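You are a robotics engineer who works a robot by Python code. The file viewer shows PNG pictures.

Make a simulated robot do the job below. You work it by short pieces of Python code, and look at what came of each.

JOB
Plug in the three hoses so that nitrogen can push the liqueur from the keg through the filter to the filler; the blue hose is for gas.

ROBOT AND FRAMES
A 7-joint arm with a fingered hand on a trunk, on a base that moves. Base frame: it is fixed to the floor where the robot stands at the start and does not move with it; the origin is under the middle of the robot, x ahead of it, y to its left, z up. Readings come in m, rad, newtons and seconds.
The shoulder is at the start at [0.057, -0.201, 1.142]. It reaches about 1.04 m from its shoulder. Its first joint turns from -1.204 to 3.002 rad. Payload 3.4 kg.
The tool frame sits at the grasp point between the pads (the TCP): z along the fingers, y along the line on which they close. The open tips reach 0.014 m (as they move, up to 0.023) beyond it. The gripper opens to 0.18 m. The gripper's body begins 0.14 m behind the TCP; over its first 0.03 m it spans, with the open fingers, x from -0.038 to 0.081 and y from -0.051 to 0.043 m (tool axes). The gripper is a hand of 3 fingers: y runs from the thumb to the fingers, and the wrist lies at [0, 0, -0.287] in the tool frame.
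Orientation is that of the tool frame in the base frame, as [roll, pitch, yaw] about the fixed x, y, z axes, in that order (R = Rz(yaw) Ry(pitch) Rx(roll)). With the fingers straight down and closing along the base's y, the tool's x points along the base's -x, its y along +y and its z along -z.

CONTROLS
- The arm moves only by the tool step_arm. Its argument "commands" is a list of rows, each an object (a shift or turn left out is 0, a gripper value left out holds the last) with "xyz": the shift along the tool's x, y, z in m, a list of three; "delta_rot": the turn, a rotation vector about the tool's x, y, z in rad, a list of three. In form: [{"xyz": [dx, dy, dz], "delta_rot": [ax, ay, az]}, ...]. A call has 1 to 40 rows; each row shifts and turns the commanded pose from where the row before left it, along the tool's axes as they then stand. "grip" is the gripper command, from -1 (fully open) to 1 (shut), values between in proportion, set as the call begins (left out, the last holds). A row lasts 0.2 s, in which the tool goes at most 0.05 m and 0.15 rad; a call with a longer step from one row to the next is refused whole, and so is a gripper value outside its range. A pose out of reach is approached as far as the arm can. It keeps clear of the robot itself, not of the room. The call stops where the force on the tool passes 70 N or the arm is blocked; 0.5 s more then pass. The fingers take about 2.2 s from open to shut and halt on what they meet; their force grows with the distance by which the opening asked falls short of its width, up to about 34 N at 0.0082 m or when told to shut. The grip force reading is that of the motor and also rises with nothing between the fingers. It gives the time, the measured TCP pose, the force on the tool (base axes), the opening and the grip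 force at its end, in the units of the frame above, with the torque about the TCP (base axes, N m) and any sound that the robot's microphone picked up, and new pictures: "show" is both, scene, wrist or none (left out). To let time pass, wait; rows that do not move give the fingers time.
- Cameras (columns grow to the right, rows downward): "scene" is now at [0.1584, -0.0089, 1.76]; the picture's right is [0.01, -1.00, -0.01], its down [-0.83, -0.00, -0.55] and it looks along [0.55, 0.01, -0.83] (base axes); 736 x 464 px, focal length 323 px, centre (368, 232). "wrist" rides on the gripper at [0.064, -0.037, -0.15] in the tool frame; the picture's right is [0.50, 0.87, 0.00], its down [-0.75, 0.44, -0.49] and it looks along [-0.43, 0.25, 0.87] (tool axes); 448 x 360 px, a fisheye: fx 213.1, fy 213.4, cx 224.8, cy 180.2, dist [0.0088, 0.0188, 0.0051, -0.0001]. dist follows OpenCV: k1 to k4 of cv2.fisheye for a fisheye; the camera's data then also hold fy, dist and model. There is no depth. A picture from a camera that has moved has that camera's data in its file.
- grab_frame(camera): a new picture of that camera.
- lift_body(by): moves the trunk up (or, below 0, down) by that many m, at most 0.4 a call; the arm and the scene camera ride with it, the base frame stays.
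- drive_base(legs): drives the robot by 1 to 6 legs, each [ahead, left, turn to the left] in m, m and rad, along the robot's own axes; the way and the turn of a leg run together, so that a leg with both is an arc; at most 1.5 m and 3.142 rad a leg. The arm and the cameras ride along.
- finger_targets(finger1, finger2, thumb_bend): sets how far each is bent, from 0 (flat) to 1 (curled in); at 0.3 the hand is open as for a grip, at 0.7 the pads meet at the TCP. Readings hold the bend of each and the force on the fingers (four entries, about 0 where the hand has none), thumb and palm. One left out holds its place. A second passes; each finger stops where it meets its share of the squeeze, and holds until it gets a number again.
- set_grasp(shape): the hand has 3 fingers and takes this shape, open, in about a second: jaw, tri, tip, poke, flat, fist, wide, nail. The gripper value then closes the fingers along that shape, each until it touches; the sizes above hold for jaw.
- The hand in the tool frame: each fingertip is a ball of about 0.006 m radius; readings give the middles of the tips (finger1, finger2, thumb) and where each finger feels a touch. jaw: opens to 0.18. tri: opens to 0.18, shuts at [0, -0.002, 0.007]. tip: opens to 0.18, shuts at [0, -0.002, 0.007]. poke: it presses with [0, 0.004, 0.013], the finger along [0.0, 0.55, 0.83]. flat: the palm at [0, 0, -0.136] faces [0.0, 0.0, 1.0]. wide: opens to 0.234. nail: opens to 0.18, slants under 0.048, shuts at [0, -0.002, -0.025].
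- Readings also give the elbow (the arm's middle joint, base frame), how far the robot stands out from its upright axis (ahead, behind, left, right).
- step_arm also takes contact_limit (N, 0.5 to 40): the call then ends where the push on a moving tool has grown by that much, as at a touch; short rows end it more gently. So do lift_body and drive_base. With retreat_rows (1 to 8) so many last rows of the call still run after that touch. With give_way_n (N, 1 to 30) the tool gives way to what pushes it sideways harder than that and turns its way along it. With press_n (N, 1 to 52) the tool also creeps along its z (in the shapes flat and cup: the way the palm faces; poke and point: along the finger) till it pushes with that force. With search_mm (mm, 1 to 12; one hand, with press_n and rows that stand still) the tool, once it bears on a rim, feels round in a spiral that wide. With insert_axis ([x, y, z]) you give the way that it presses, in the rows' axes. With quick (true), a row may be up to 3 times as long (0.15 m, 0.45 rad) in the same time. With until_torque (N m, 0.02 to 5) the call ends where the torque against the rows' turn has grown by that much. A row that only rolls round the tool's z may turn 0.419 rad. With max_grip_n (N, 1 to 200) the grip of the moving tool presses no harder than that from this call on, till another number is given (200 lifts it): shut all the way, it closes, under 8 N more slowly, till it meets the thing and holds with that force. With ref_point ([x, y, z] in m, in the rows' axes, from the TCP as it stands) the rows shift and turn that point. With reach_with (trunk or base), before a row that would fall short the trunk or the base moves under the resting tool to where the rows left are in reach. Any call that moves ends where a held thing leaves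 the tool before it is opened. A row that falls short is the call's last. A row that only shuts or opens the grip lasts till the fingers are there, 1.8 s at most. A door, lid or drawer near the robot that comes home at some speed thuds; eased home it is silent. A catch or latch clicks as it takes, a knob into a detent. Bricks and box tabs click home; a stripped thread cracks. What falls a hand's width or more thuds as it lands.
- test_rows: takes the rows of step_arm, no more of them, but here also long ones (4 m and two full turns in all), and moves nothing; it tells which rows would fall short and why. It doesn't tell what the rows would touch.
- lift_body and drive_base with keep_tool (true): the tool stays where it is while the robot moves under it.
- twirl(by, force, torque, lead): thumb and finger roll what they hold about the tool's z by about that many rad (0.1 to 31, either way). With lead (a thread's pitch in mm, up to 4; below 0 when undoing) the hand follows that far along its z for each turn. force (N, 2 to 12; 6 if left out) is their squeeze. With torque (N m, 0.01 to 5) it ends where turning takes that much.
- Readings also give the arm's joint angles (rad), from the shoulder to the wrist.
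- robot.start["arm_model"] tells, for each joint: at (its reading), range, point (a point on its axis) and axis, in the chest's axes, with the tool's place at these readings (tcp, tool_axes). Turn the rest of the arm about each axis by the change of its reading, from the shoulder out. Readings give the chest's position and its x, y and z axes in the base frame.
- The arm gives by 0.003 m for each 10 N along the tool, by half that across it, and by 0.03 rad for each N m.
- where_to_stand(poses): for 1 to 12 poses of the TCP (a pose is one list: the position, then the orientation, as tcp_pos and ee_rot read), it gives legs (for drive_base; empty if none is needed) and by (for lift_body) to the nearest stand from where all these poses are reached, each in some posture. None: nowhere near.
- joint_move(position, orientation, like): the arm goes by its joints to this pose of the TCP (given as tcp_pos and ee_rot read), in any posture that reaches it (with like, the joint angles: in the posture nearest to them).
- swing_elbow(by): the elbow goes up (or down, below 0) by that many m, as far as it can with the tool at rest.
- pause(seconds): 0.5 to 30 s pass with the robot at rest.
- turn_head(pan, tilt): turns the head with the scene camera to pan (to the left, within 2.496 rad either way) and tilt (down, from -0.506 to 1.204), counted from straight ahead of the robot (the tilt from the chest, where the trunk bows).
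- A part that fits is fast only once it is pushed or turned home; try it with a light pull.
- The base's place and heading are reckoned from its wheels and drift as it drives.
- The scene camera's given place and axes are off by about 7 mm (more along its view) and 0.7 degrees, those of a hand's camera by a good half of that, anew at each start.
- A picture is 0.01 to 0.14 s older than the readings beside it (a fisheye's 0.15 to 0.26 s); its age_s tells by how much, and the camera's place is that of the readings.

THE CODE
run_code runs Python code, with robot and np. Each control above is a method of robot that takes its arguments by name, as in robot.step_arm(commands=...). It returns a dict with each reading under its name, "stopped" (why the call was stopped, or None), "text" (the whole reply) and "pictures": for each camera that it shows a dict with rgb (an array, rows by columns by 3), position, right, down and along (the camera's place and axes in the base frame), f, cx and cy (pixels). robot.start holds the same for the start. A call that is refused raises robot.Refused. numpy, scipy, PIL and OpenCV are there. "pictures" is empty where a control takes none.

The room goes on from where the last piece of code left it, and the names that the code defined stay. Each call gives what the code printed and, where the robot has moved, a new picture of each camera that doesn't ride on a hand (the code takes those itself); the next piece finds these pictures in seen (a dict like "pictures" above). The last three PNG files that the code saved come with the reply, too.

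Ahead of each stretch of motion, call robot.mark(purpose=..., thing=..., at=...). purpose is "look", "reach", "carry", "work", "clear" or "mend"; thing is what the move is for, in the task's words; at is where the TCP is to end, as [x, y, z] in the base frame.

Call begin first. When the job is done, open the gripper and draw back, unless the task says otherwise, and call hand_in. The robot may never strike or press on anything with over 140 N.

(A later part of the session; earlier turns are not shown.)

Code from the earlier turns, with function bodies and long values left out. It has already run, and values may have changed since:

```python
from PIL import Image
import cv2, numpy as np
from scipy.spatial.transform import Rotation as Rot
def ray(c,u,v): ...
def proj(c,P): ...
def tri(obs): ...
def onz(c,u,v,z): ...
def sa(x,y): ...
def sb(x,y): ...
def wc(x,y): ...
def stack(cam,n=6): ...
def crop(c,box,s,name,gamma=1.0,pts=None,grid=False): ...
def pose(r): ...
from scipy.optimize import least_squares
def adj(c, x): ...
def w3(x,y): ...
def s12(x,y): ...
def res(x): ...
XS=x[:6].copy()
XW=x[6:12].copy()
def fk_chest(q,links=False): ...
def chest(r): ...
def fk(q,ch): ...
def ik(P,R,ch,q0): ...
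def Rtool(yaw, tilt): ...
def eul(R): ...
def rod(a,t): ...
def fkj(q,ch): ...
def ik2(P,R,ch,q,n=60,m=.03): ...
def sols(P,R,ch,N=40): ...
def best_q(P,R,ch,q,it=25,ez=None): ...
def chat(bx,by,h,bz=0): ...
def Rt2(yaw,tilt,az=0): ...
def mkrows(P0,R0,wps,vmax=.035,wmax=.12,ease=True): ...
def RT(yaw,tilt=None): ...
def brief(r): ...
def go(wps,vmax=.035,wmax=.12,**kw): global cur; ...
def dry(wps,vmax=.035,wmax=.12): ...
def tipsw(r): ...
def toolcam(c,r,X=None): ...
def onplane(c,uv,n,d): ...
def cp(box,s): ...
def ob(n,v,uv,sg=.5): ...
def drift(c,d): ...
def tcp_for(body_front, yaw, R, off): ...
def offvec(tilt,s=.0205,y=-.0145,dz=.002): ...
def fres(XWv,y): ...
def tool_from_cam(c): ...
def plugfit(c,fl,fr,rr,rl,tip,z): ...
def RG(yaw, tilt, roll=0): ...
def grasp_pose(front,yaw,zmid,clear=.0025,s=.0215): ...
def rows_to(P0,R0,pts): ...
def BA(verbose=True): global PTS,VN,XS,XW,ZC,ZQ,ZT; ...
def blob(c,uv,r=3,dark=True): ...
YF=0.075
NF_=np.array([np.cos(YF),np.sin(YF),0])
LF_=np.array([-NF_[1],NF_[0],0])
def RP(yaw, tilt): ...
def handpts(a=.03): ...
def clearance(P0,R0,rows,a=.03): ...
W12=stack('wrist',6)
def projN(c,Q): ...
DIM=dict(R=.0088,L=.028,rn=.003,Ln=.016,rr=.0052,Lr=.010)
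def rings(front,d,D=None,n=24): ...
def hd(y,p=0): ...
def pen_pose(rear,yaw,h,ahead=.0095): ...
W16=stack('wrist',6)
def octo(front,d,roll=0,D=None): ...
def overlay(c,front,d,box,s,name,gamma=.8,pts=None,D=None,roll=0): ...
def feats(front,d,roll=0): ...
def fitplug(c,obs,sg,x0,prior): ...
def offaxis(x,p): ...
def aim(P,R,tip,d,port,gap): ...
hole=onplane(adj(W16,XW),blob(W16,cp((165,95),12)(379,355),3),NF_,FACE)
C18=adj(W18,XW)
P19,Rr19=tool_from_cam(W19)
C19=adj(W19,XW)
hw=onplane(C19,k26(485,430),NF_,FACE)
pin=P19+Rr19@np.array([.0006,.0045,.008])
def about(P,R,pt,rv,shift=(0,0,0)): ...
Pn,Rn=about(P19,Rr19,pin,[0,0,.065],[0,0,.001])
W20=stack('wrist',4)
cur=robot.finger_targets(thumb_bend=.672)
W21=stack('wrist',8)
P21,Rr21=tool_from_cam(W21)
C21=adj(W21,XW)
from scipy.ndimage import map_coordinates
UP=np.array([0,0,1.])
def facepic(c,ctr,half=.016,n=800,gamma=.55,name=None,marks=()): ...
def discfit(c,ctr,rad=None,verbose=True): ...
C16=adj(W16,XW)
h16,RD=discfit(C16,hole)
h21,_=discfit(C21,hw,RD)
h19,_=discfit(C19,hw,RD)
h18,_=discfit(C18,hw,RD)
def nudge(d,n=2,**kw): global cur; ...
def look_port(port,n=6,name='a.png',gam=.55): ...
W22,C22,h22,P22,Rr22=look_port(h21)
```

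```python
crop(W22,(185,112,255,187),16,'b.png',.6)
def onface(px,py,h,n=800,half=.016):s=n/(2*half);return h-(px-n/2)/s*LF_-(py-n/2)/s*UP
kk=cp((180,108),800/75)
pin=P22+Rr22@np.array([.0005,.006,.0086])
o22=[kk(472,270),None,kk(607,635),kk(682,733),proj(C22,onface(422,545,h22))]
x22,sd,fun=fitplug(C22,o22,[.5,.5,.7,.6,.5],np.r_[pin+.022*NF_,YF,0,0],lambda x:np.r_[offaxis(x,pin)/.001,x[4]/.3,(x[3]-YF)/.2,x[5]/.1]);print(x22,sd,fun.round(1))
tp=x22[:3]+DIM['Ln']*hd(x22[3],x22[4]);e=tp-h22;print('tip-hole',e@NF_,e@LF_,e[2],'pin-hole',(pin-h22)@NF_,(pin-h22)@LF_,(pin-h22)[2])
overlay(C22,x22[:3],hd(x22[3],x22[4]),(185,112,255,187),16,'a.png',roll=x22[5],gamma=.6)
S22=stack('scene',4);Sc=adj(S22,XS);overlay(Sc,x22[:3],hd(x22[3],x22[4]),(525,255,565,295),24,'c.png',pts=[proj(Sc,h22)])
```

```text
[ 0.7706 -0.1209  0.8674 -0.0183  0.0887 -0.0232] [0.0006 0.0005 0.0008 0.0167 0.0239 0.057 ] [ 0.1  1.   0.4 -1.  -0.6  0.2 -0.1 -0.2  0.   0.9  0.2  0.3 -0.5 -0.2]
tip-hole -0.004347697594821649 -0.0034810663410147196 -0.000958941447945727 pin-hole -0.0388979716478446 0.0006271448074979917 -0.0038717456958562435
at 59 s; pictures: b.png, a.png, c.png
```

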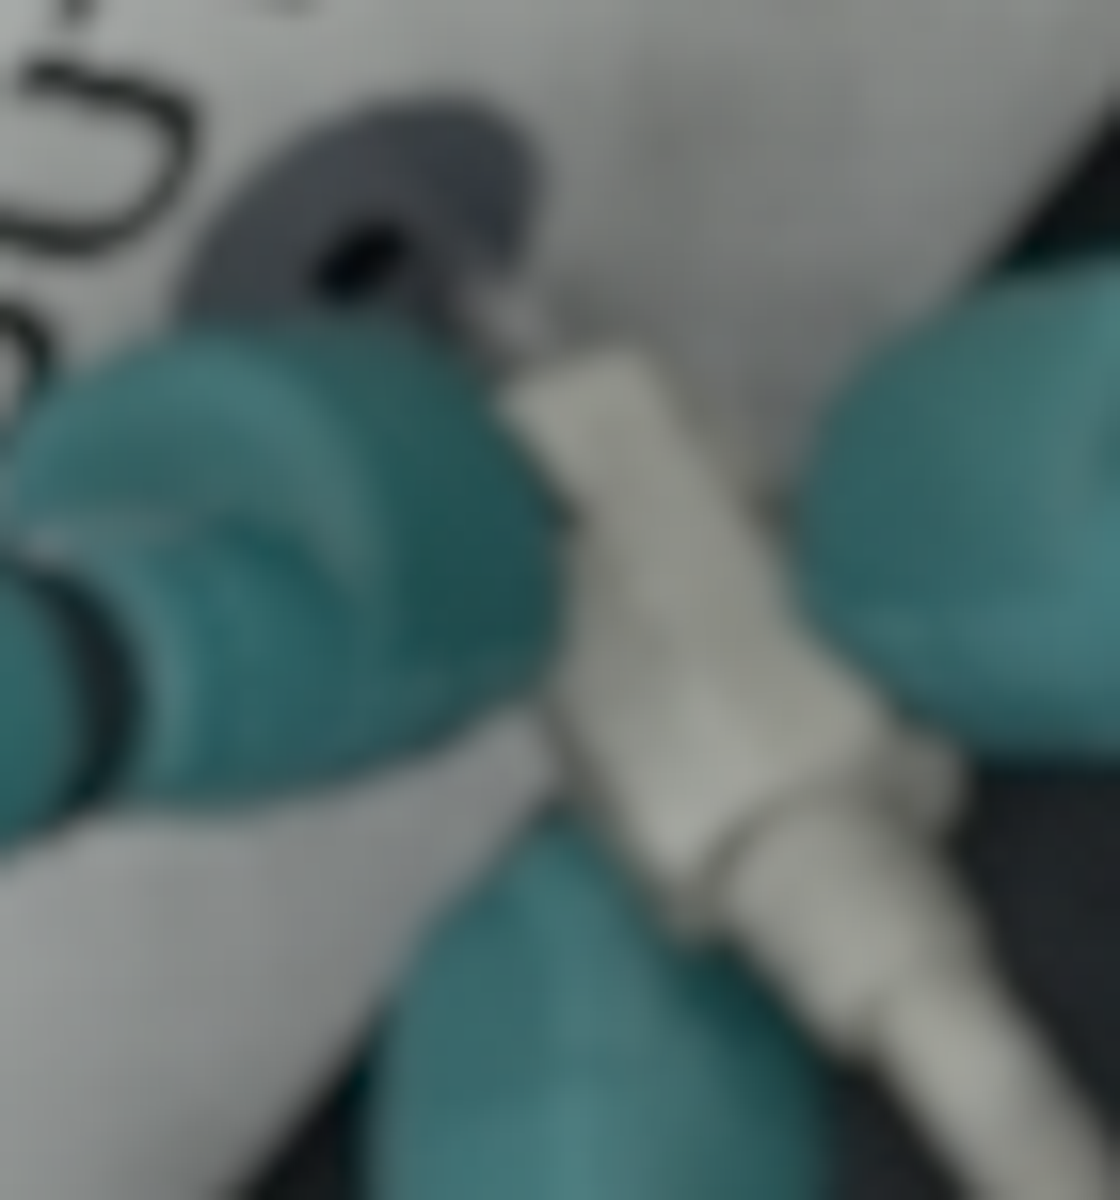

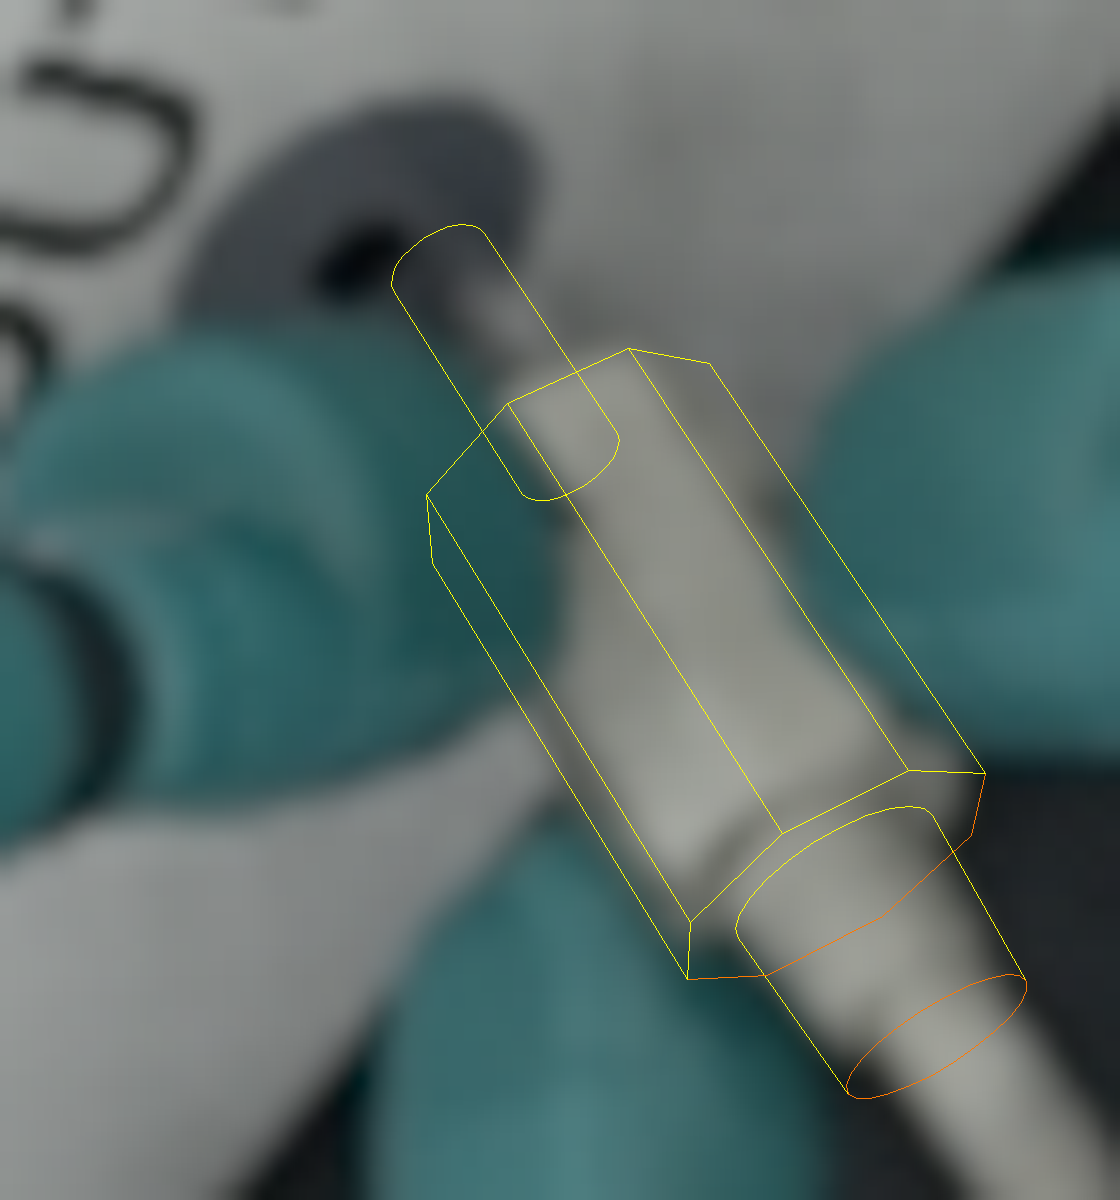

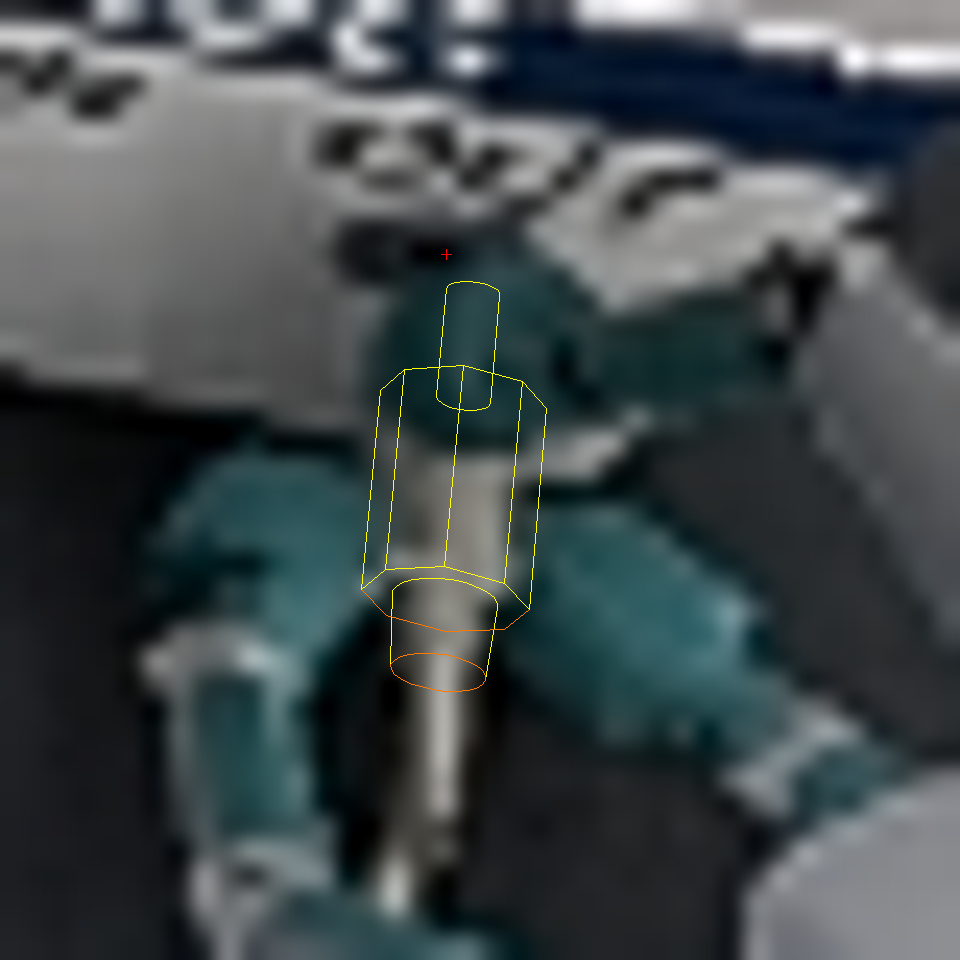

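```python
def tip_offset(C,h,px,py,g):
    q=onplane(C,proj(C,onface(px,py,h)),NF_,h@NF_-g);e=q-h;return np.array([e@LF_,e[2]])
for g in(1.3e-3,2e-3,3e-3):print(g,tip_offset(C22,h22,422,545,g))
o=tip_offset(C22,h22,422,545,.0018)
nudge(-o[0]*LF_-o[1]*UP+.0005*NF_);print(cur['force'])
W23,C23,h23,P23,Rr23=look_port(h22,name='b.png')
R=pose(cur)[1]
cur=robot.step_arm(commands=[{'xyz':[float(a) for a in R.T@(.0008*NF_)]}]*9,contact_limit=2.0);print(cur['text'])
W24,C24,h24,P24,Rr24=look_port(h22);print((P24-P23)@NF_,(P24-P23)@LF_,(P24-P23)[2])
```

```text
0.0013 [-0.0016 -0.0044]
0.002 [-0.002  -0.0036]
0.003 [-0.0026 -0.0026]
[0.1, -0.2, -0.4]
disc [ 0.7897 -0.1154  0.8712] r 0.01178 n 41 rms mm 0.1
t: 64.0
tcp_pos: [0.7499, -0.1177, 0.8794]
ee_rot: [-2.281, 0.005, -1.353]
force: [-0.8, -0.5, 0.0]
torque: [-0.02, -0.02, 0.01]
finger_gap: 0.006
gripper_force: 8.7
shape: fingers
bend: [0.66, 0.67, 0.7]
finger forces: [7.5, 7.3, 0.0, 0.1, 2.6, 0.0]
fingertips: [[0.0122, 0.0075, 0.0087], [-0.0123, 0.0039, 0.0091], [0.0004, -0.0085, 0.0083]]
touch: [[0.0091, 0.0075, 0.0095], [-0.0081, 0.0049, 0.0084], [0.0, -0.0046, 0.0107]]
joint angles: [0.056, 2.049, -0.401, 1.95, -2.227, 0.26, 1.164]
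elbow: [0.2998, -0.2984, 1.3044]
joints allow a turn about the tool's z of: [2.443, -4.887]
trunk travel left (down, up): [-0.249, 0.293]
robot x, y, heading: [0.0369, 0.1919, 0.309]
stands out: [0.604, 0.268, 0.263, 0.631]
chest position: [0.0773, 0.2013, 1.1434]
chest axes: [[0.9445, 0.303, -0.1267], [-0.3047, 0.9524, 0.006], [0.1224, 0.033, 0.9919]]
head pan, tilt: [0.007, 0.981]
stopped in row 6: the force on the tool changed by as much as was asked; the commanded pose now lies on the row's line, as far along as the tool got
disc [ 0.7898 -0.1171  0.871 ] r 0.01178 n 41 rms mm 0.19
0.0018743398697679567 -0.0015473133236378494 -0.00027632994411941336
at 64 s; pictures: scene, b.png, a.png
```

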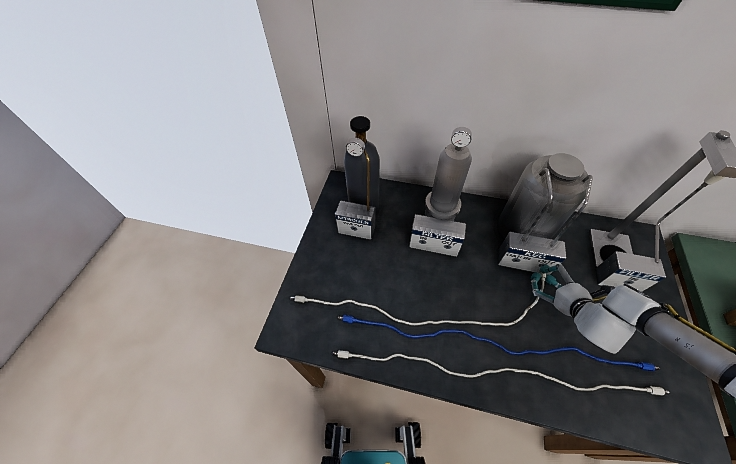

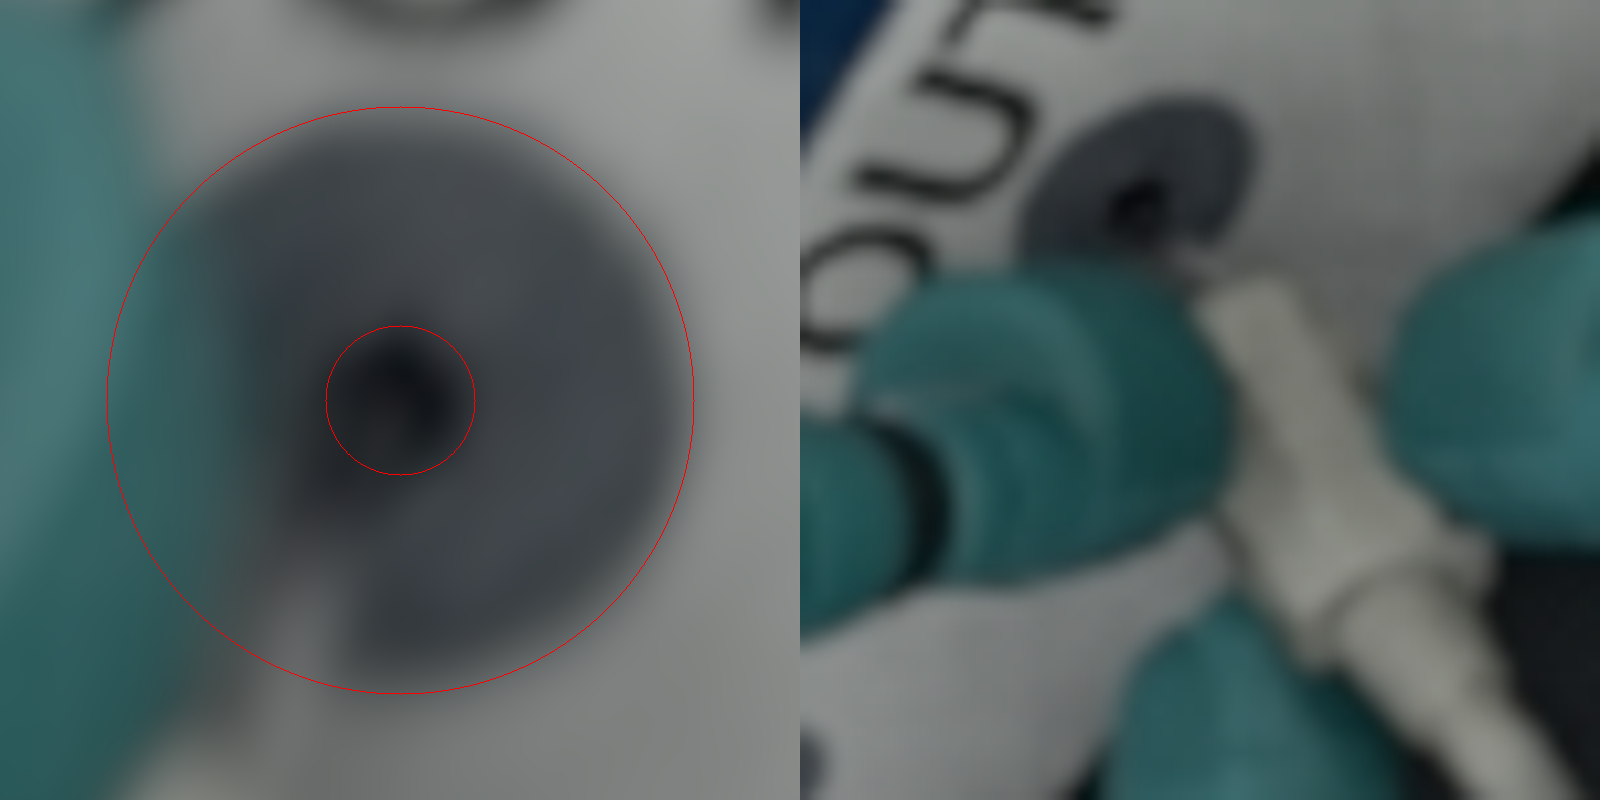

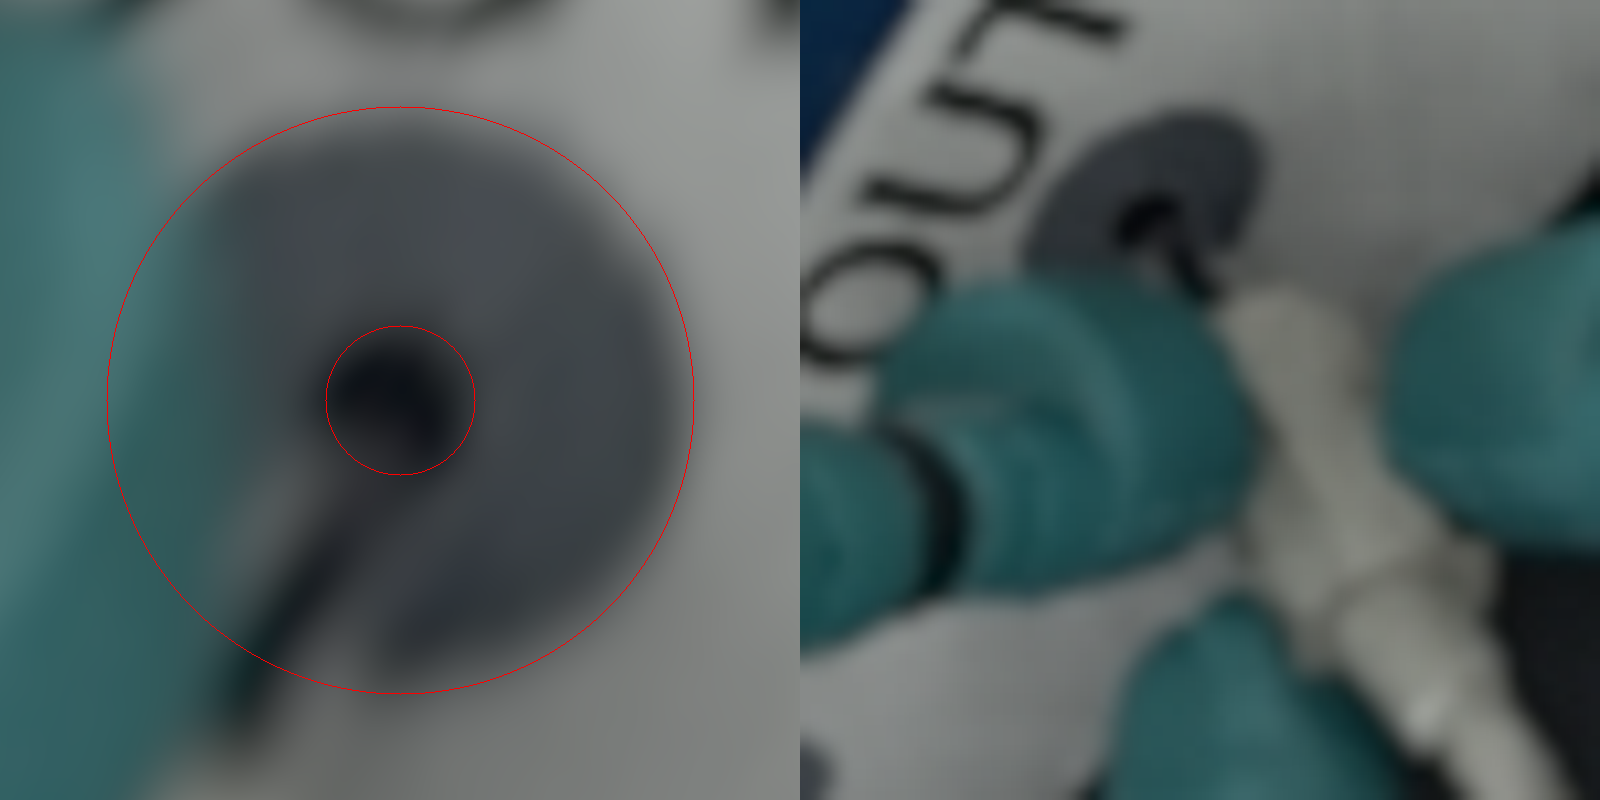

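```python
from scipy.ndimage import gaussian_filter
def raysN(c,U,V):
    x,y=(U-c['cx'])/c['f'],(V-c['cy'])/c['fy'];td=np.hypot(x,y);t=td.copy();k=c['dist']
    for i in range(6):t-=(t*(1+k[0]*t**2+k[1]*t**4+k[2]*t**6+k[3]*t**8)-td)/(1+3*k[0]*t**2+5*k[1]*t**4+7*k[2]*t**6)
    s=np.sin(t)/np.maximum(td,1e-9)
    return (x*s)[...,None]*c['right']+(y*s)[...,None]*c['down']+np.cos(t)[...,None]*c['along']
def facegrid(C,h,half=10,ss=5):
    u0,v0=np.round(proj(C,h)).astype(int);us=np.arange(u0-half,u0+half+1);vs=np.arange(v0-half,v0+half+1)
    f=(np.arange(ss)+.5)/ss-.5;U,V=np.meshgrid((us[:,None]+f).ravel(),(vs[:,None]+f).ravel())
    D=raysN(C,U,V);Q=C['position']+D*(((h-C['position'])@NF_)/(D@NF_))[...,None]-h
    return C['rgb'][vs[0]:vs[-1]+1,us[0]:us[-1]+1].mean(2),Q@LF_*1000,Q[...,2]*1000,ss
sig=lambda x:1/(1+np.exp(np.clip(-x/.08,-40,40)))
def down(m,ss,s):
    m=gaussian_filter(m,s*ss);n=m.shape[0]//ss;return m.reshape(n,ss,n,ss).mean((1,3))
def holefit(C,h):
    I,L,Z,ss=facegrid(C,h);w=down((np.hypot(L,Z)<6.5)*1.,ss,.01)>.5
    s=least_squares(lambda x:(x[4]*(1-x[5]*down(sig(x[2]-np.hypot(L-x[0],Z-x[1])),ss,x[3]))+x[6]*down(L,ss,.01)+x[7]*down(Z,ss,.01)-I)[w],[0,0,3,.9,60,.9,0,0]);print('hole',s.x,np.std(s.fun));return s.x
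hf=holefit(C16,h16);holefit(adj(W12,XW),discfit(adj(W12,XW),PTS['P_kin'],RD,False)[0]);holefit(C16,discfit(C16,PTS['P_kin'],RD,False)[0])
def crescent(C,h,x0=(1,-2),rn=3.,show=None):
    I,L,Z,ss=facegrid(C,h);L=L-hf[0];Z=Z-hf[1];w=down((np.hypot(L,Z)<5)*1.,ss,.01)>.5
    v=h-C['position'];dr=np.array([v@LF_,v[2]])/(v@NF_);dr/=np.linalg.norm(dr)
    def model(x):
        a,b=L-x[0],Z-x[1];t=np.clip(a*dr[0]+b*dr[1],0,None);nip=sig(rn-np.hypot(a-t*dr[0],b-t*dr[1]));ho=sig(hf[2]-np.hypot(L,Z))
        return down(x[2]*(1-hf[5]*ho)*(1-nip)+x[3]*nip,ss,hf[3])
    s=least_squares(lambda x:(model(x)-I)[w],[x0[0],x0[1],40,35]);print('tip on face plane: left %.2f up %.2f'%tuple(s.x[:2]),'greys',s.x[2:].round(0),'rms',np.std(s.fun).round(2));return s.x[:2]
for C,h in((C22,h22),(C23,h23),(C24,h24)):crescent(C,h)
crescent(C18,h18,(1,0));crescent(C21,h21,(-1,1))
crop(W24,(185,112,255,187),16,'b.png',.6);crop(W23,(185,112,255,187),16,'a.png',.6)
```

```text
hole [ 0.3312 -0.1955  3.0827  0.873  45.9241  1.002  -0.3002  0.1148] 1.0808279419718716
hole [ 0.2474 -0.0732  2.945   0.8904 51.9484  1.041   0.0894  0.1568] 1.192828575135579
hole [ 0.5188 -0.3173  3.0967  0.8995 48.9322  0.9817  0.2179  0.4698] 1.1800076691509038
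tip on face plane: left -0.85 up -5.38 greys [28. 14.] rms 1.62
tip on face plane: left 2.40 up -2.32 greys [22. 11.] rms 1.73
tip on face plane: left -0.54 up -4.83 greys [25. 14.] rms 1.88
tip on face plane: left 1.24 up -0.10 greys [24. 39.] rms 3.96
tip on face plane: left -3.60 up 6.46 greys [28. 24.] rms 4.54
at 64 s; pictures: b.png, a.png
```

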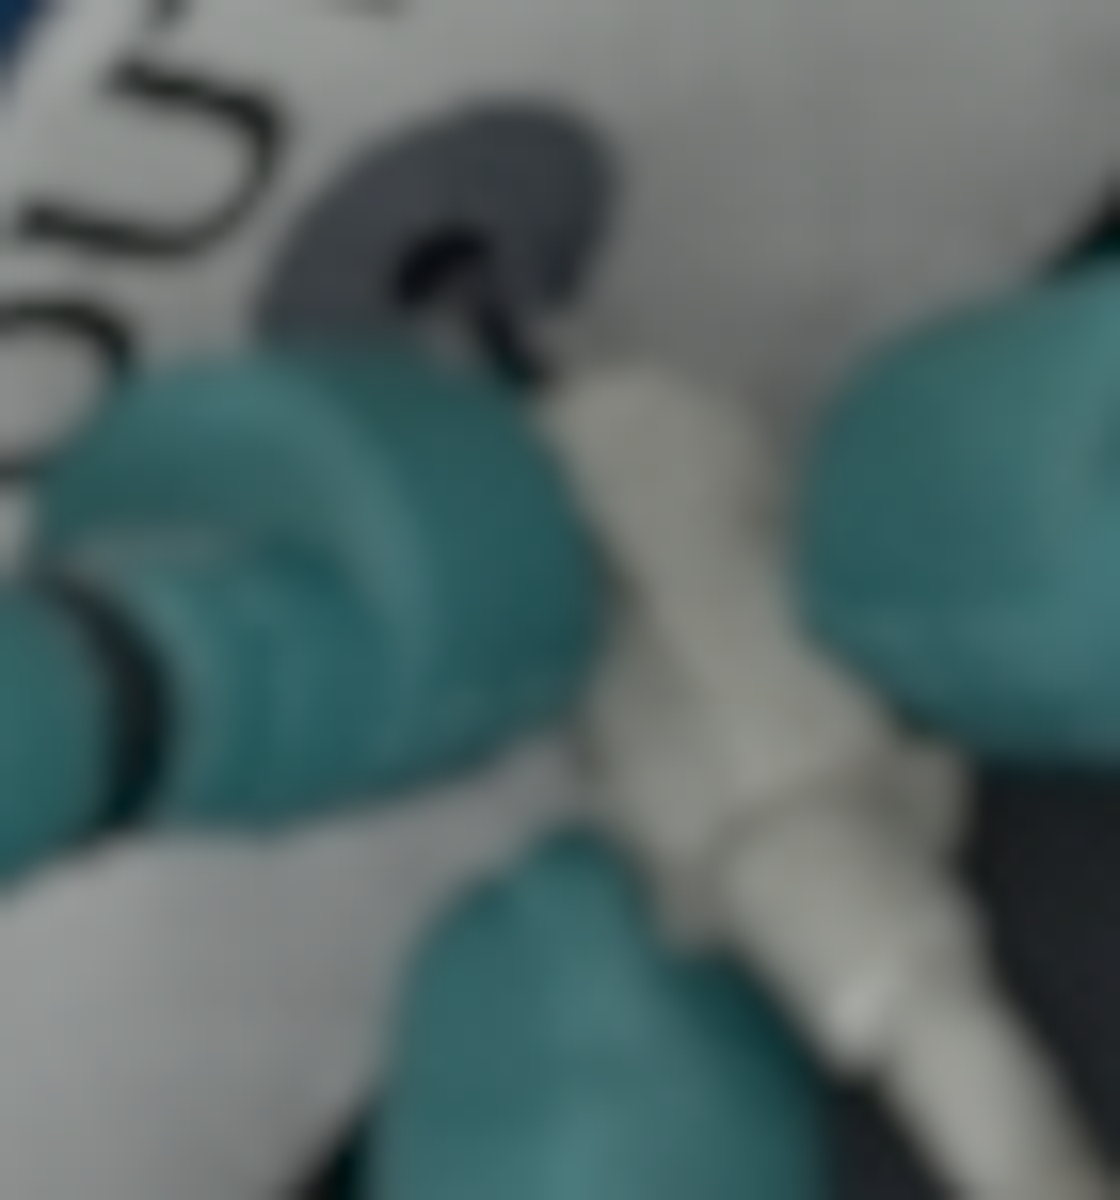

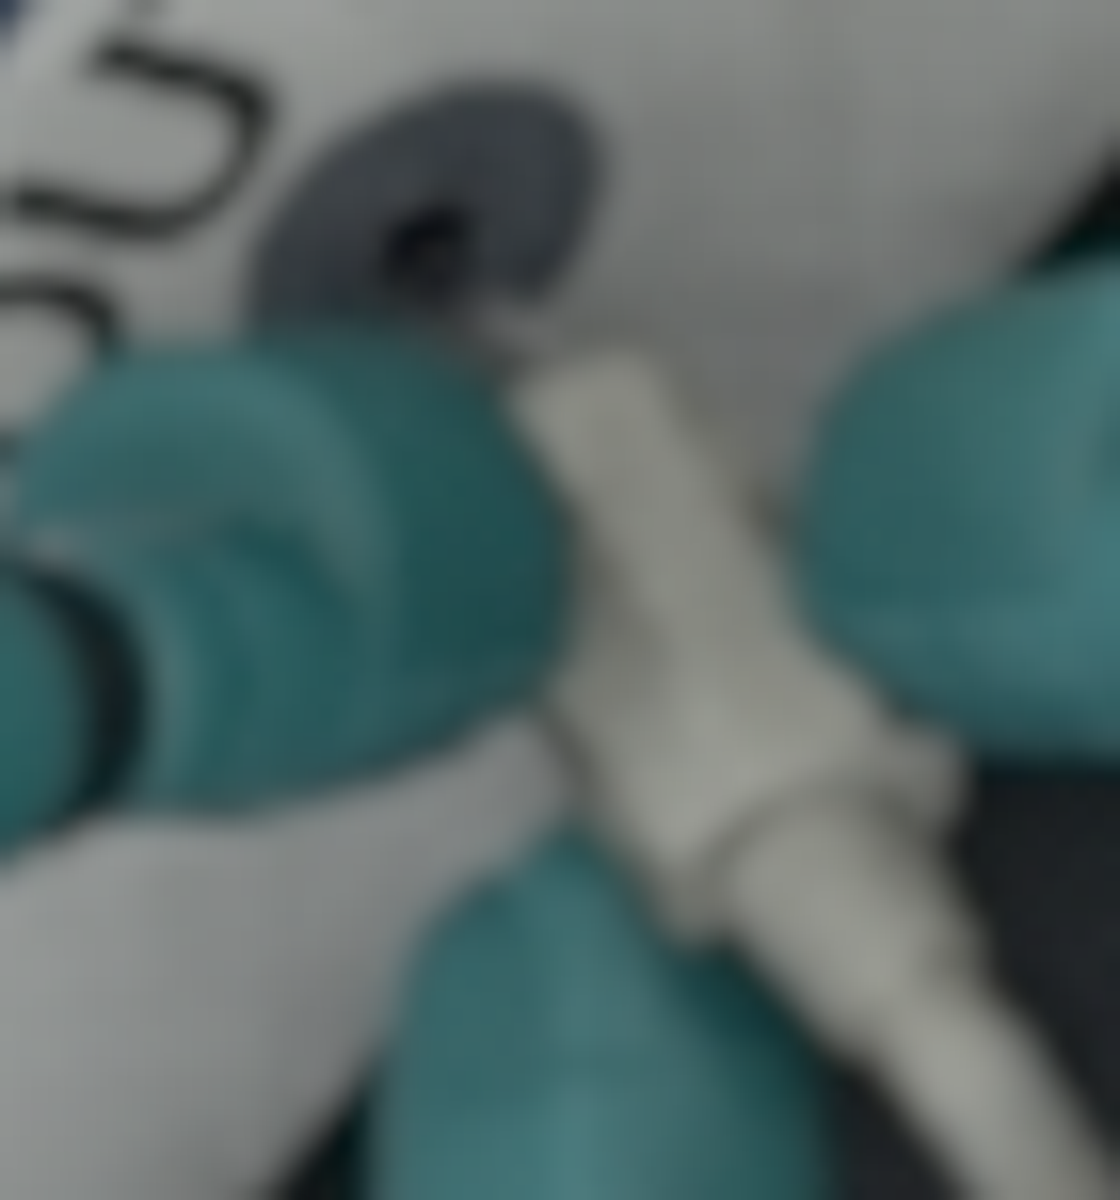

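```python
def feat(x,key):
    d=hd(x[3],x[4]);F,B=octo(x[:3],d,x[5])
    if key[0]=='F':return F[int(key[1])]
    if key[0]=='B':return B[int(key[1])]
    return x[:3]+{'tip':DIM['Ln'],'rear':-DIM['L'],'rel':-DIM['L']-DIM['Lr']}[key]*d
def fit2(c,obs,x0,prior,sg=.5):
    def r(x):return np.r_[np.concatenate([(proj(c,feat(x,k))-np.array(o))/sg for k,o in obs.items()]),prior(x)]
    s=least_squares(r,x0,x_scale=[.001]*3+[.03]*3);sd=np.sqrt(np.diag(np.linalg.inv(s.jac.T@s.jac)))
    print('plug',s.x,'sd',sd[3:],'res',s.fun.round(1));return s.x
k5=cp((185,112),16)
for W,C,h,ob_ in((W23,C23,h23,{'F0':k5(645,348),'F1':k5(510,392),'B0':k5(895,735),'B2':k5(675,885),'B7':k5(970,760),'B3':k5(690,945),'rel':k5(925,1015)}),
                 (W24,C24,h24,{'F0':k5(668,368),'F1':k5(540,398),'B0':k5(895,735),'B2':k5(680,880),'B7':k5(972,758),'B3':k5(675,945),'rel':k5(928,1015)})):
    P,R=tool_from_cam(W);pin=P+R@np.array([.0005,.006,.0088])
    x=fit2(C,ob_,np.r_[pin+.022*NF_,YF,0,0],lambda x:np.r_[offaxis(x,pin)/.001,x[4]/.3,(x[3]-YF)/.2,x[5]/.2])
    e=feat(x,'tip')-h;print('tip-hole',np.array([e@NF_,e@LF_,e[2]]),'pin-hole',(pin-h)@NF_,(pin-h)@LF_,(pin-h)[2])
    overlay(C,x[:3],hd(x[3],x[4]),(185,112,255,187),16,'a.png' if W is W23 else 'b.png',roll=x[5],gamma=.6)
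x24=x
Pn,Rn=about(P24,Rr24,feat(x24,'tip'),-.2*LF_,[-.002,0,.008])
print(robot.test_rows(commands=mkrows(P24,Rr24,[(Pn,Rn)],wmax=.05))['text'])
q,e,pts=ik2(Pn,Rn,chest(cur),np.array(cur['joint angles']));print(q,e)
```

```text
plug [ 0.7719 -0.1156  0.8692  0.0304 -0.017  -0.0354] sd [0.019  0.0267 0.0451] res [-0.8 -0.4  1.   0.1 -0.   0.2  0.1  0.2  1.  -0.8 -1.4  1.6 -0.3 -0.6
 -0.   0.8  0.9 -0.1 -0.2 -0.2]
tip-hole [-0.0025  0.0005 -0.0022] pin-hole -0.03838839614474658 0.0029238693560778087 -0.0007165892884438696
plug [ 0.7733 -0.1163  0.8672  0.0594 -0.0957 -0.093 ] sd [0.0178 0.0239 0.0425] res [-0.8 -0.9  0.   0.3  0.6 -0.3 -0.6 -0.5  1.4  0.6  0.1  1.6 -1.2 -0.6
  0.1  0.7  1.1 -0.3 -0.1 -0.5]
tip-hole [-0.0013  0.0017 -0.0053] pin-hole -0.03652979758832019 0.0029984659614024317 -0.0007717063725654061
every row is in reach
fingertips at the last pose, as now bent (base frame): [[0.753, -0.13, 0.869], [0.749, -0.105, 0.872], [0.757, -0.115, 0.884]]
[ 0.5024  1.8452 -0.7511  2.0871 -2.7958  0.4163  1.467 ] 3.126204224433111e-05
at 64 s; pictures: scene, a.png, b.png
```

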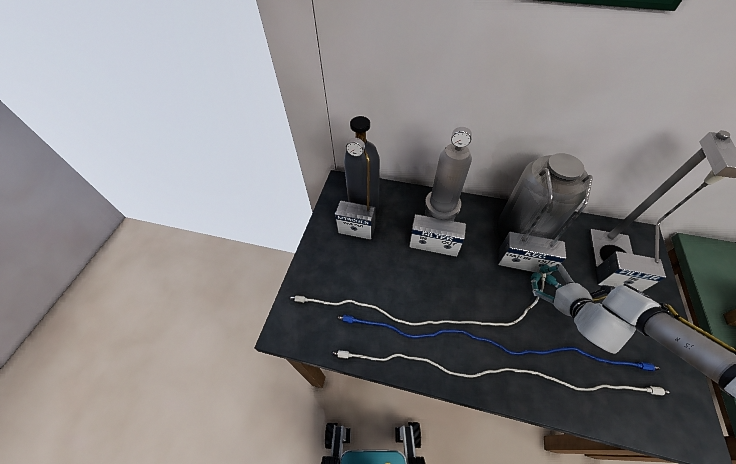

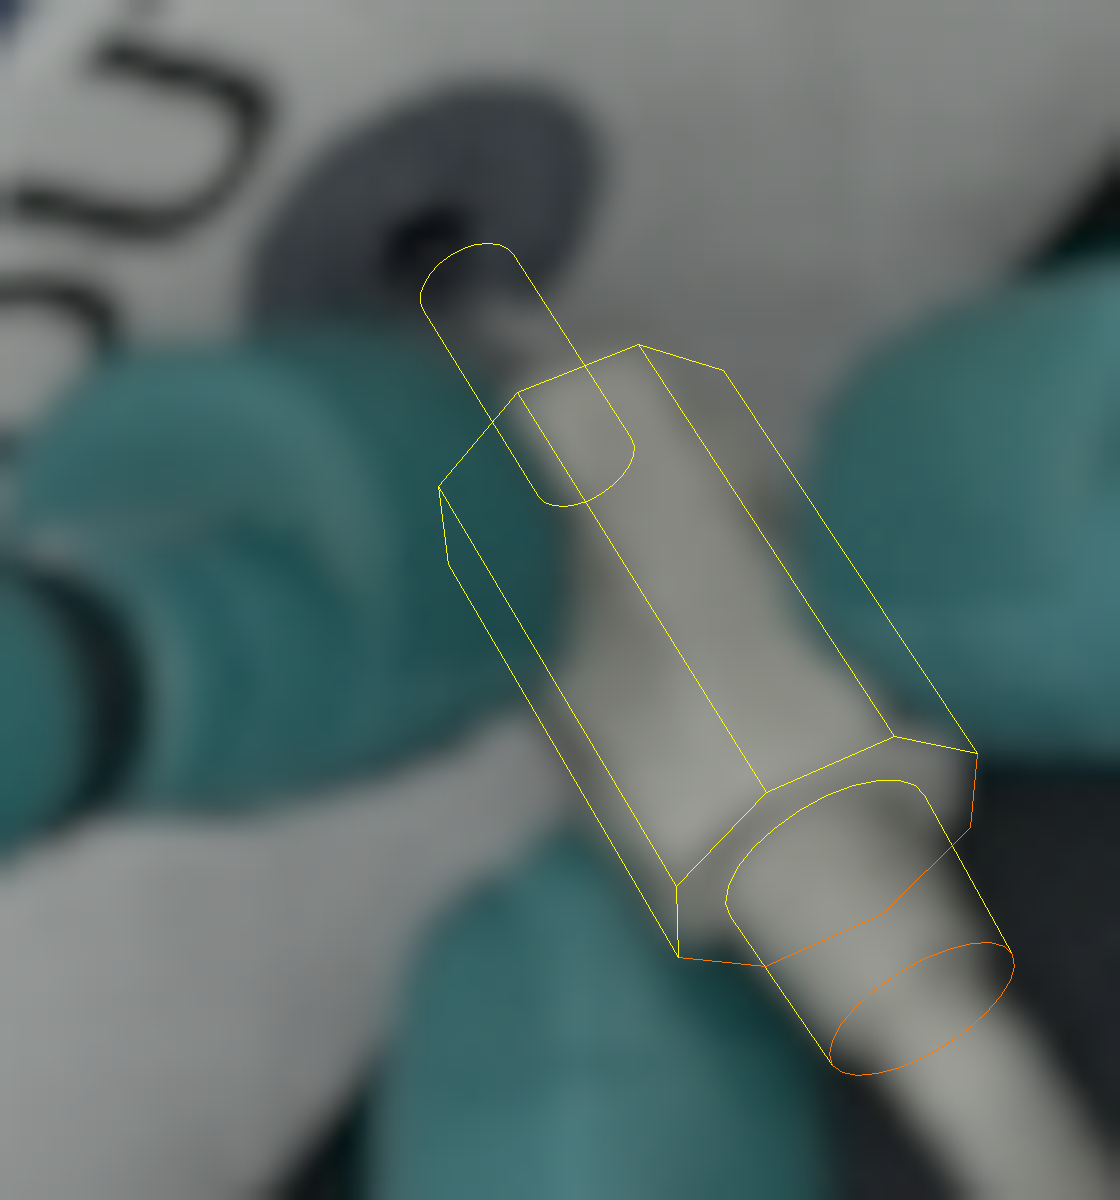

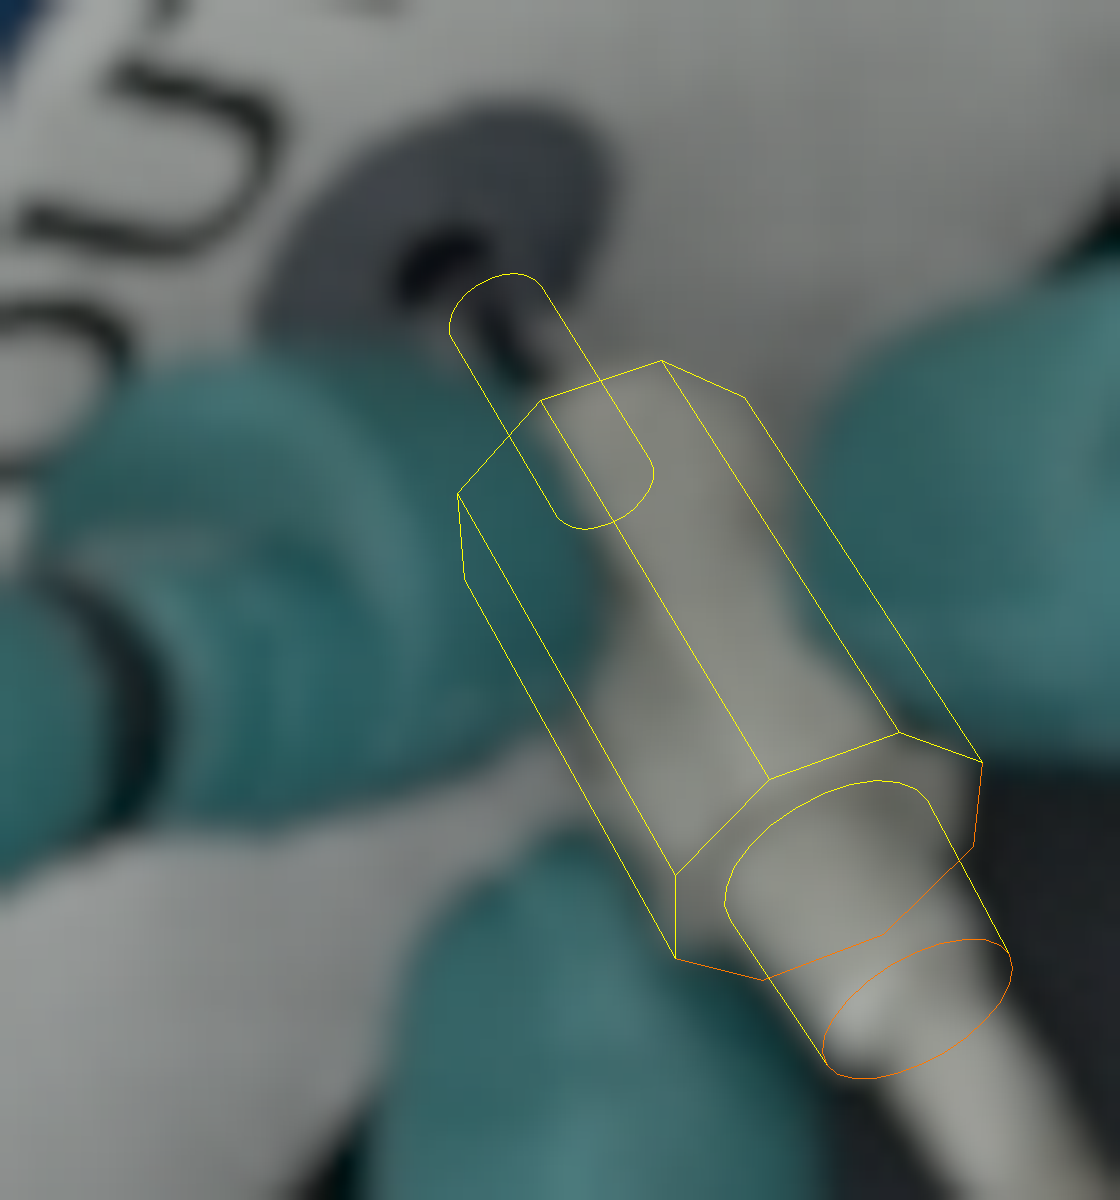

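```python
Pn,Rn=about(P24,Rr24,feat(x24,'tip'),-.2*LF_,-.002*NF_+.0085*UP-.0012*LF_)
rows=mkrows(P24,Rr24,[(P24-.0025*NF_+.001*UP,Rr24),(Pn,Rn)],vmax=.003,wmax=.05)
cur=robot.step_arm(commands=rows);brief(cur)
W25,C25,h25,P25,Rr25=look_port(h24,name='b.png')
crop(W25,(185,112,255,187),16,'a.png',.6)
```

```text
stopped None
t 66.5
tcp_pos [0.7469, -0.118, 0.8799]
ee_rot [-2.082, -0.025, -1.35]
force [-0.8, -0.6, -1.0]
torque [0.01, -0.01, -0.05]
finger_gap 0.0057
gripper_force 8.4
bend [0.66, 0.67, 0.7]
finger forces [7.1, 6.9, 0.1, 0.1, 2.1, 0.0]
fingertips [[0.0122, 0.0075, 0.0087], [-0.0123, 0.0039, 0.0091], [0.0004, -0.0085, 0.0083]]
joint angles [0.579, 1.841, -0.808, 2.1, -2.758, 0.424, 1.41]
elbow [0.2522, -0.3449, 1.2249]
touch [[0.0081, 0.0074, 0.0095], [-0.0082, 0.004, 0.0078], [0.0002, -0.0048, 0.0112]]
joints allow a turn about the tool's z of [2.967, -4.538]
disc [ 0.7899 -0.1183  0.8702] r 0.01178 n 38 rms mm 0.1
at 67 s; pictures: scene, b.png, a.png
```

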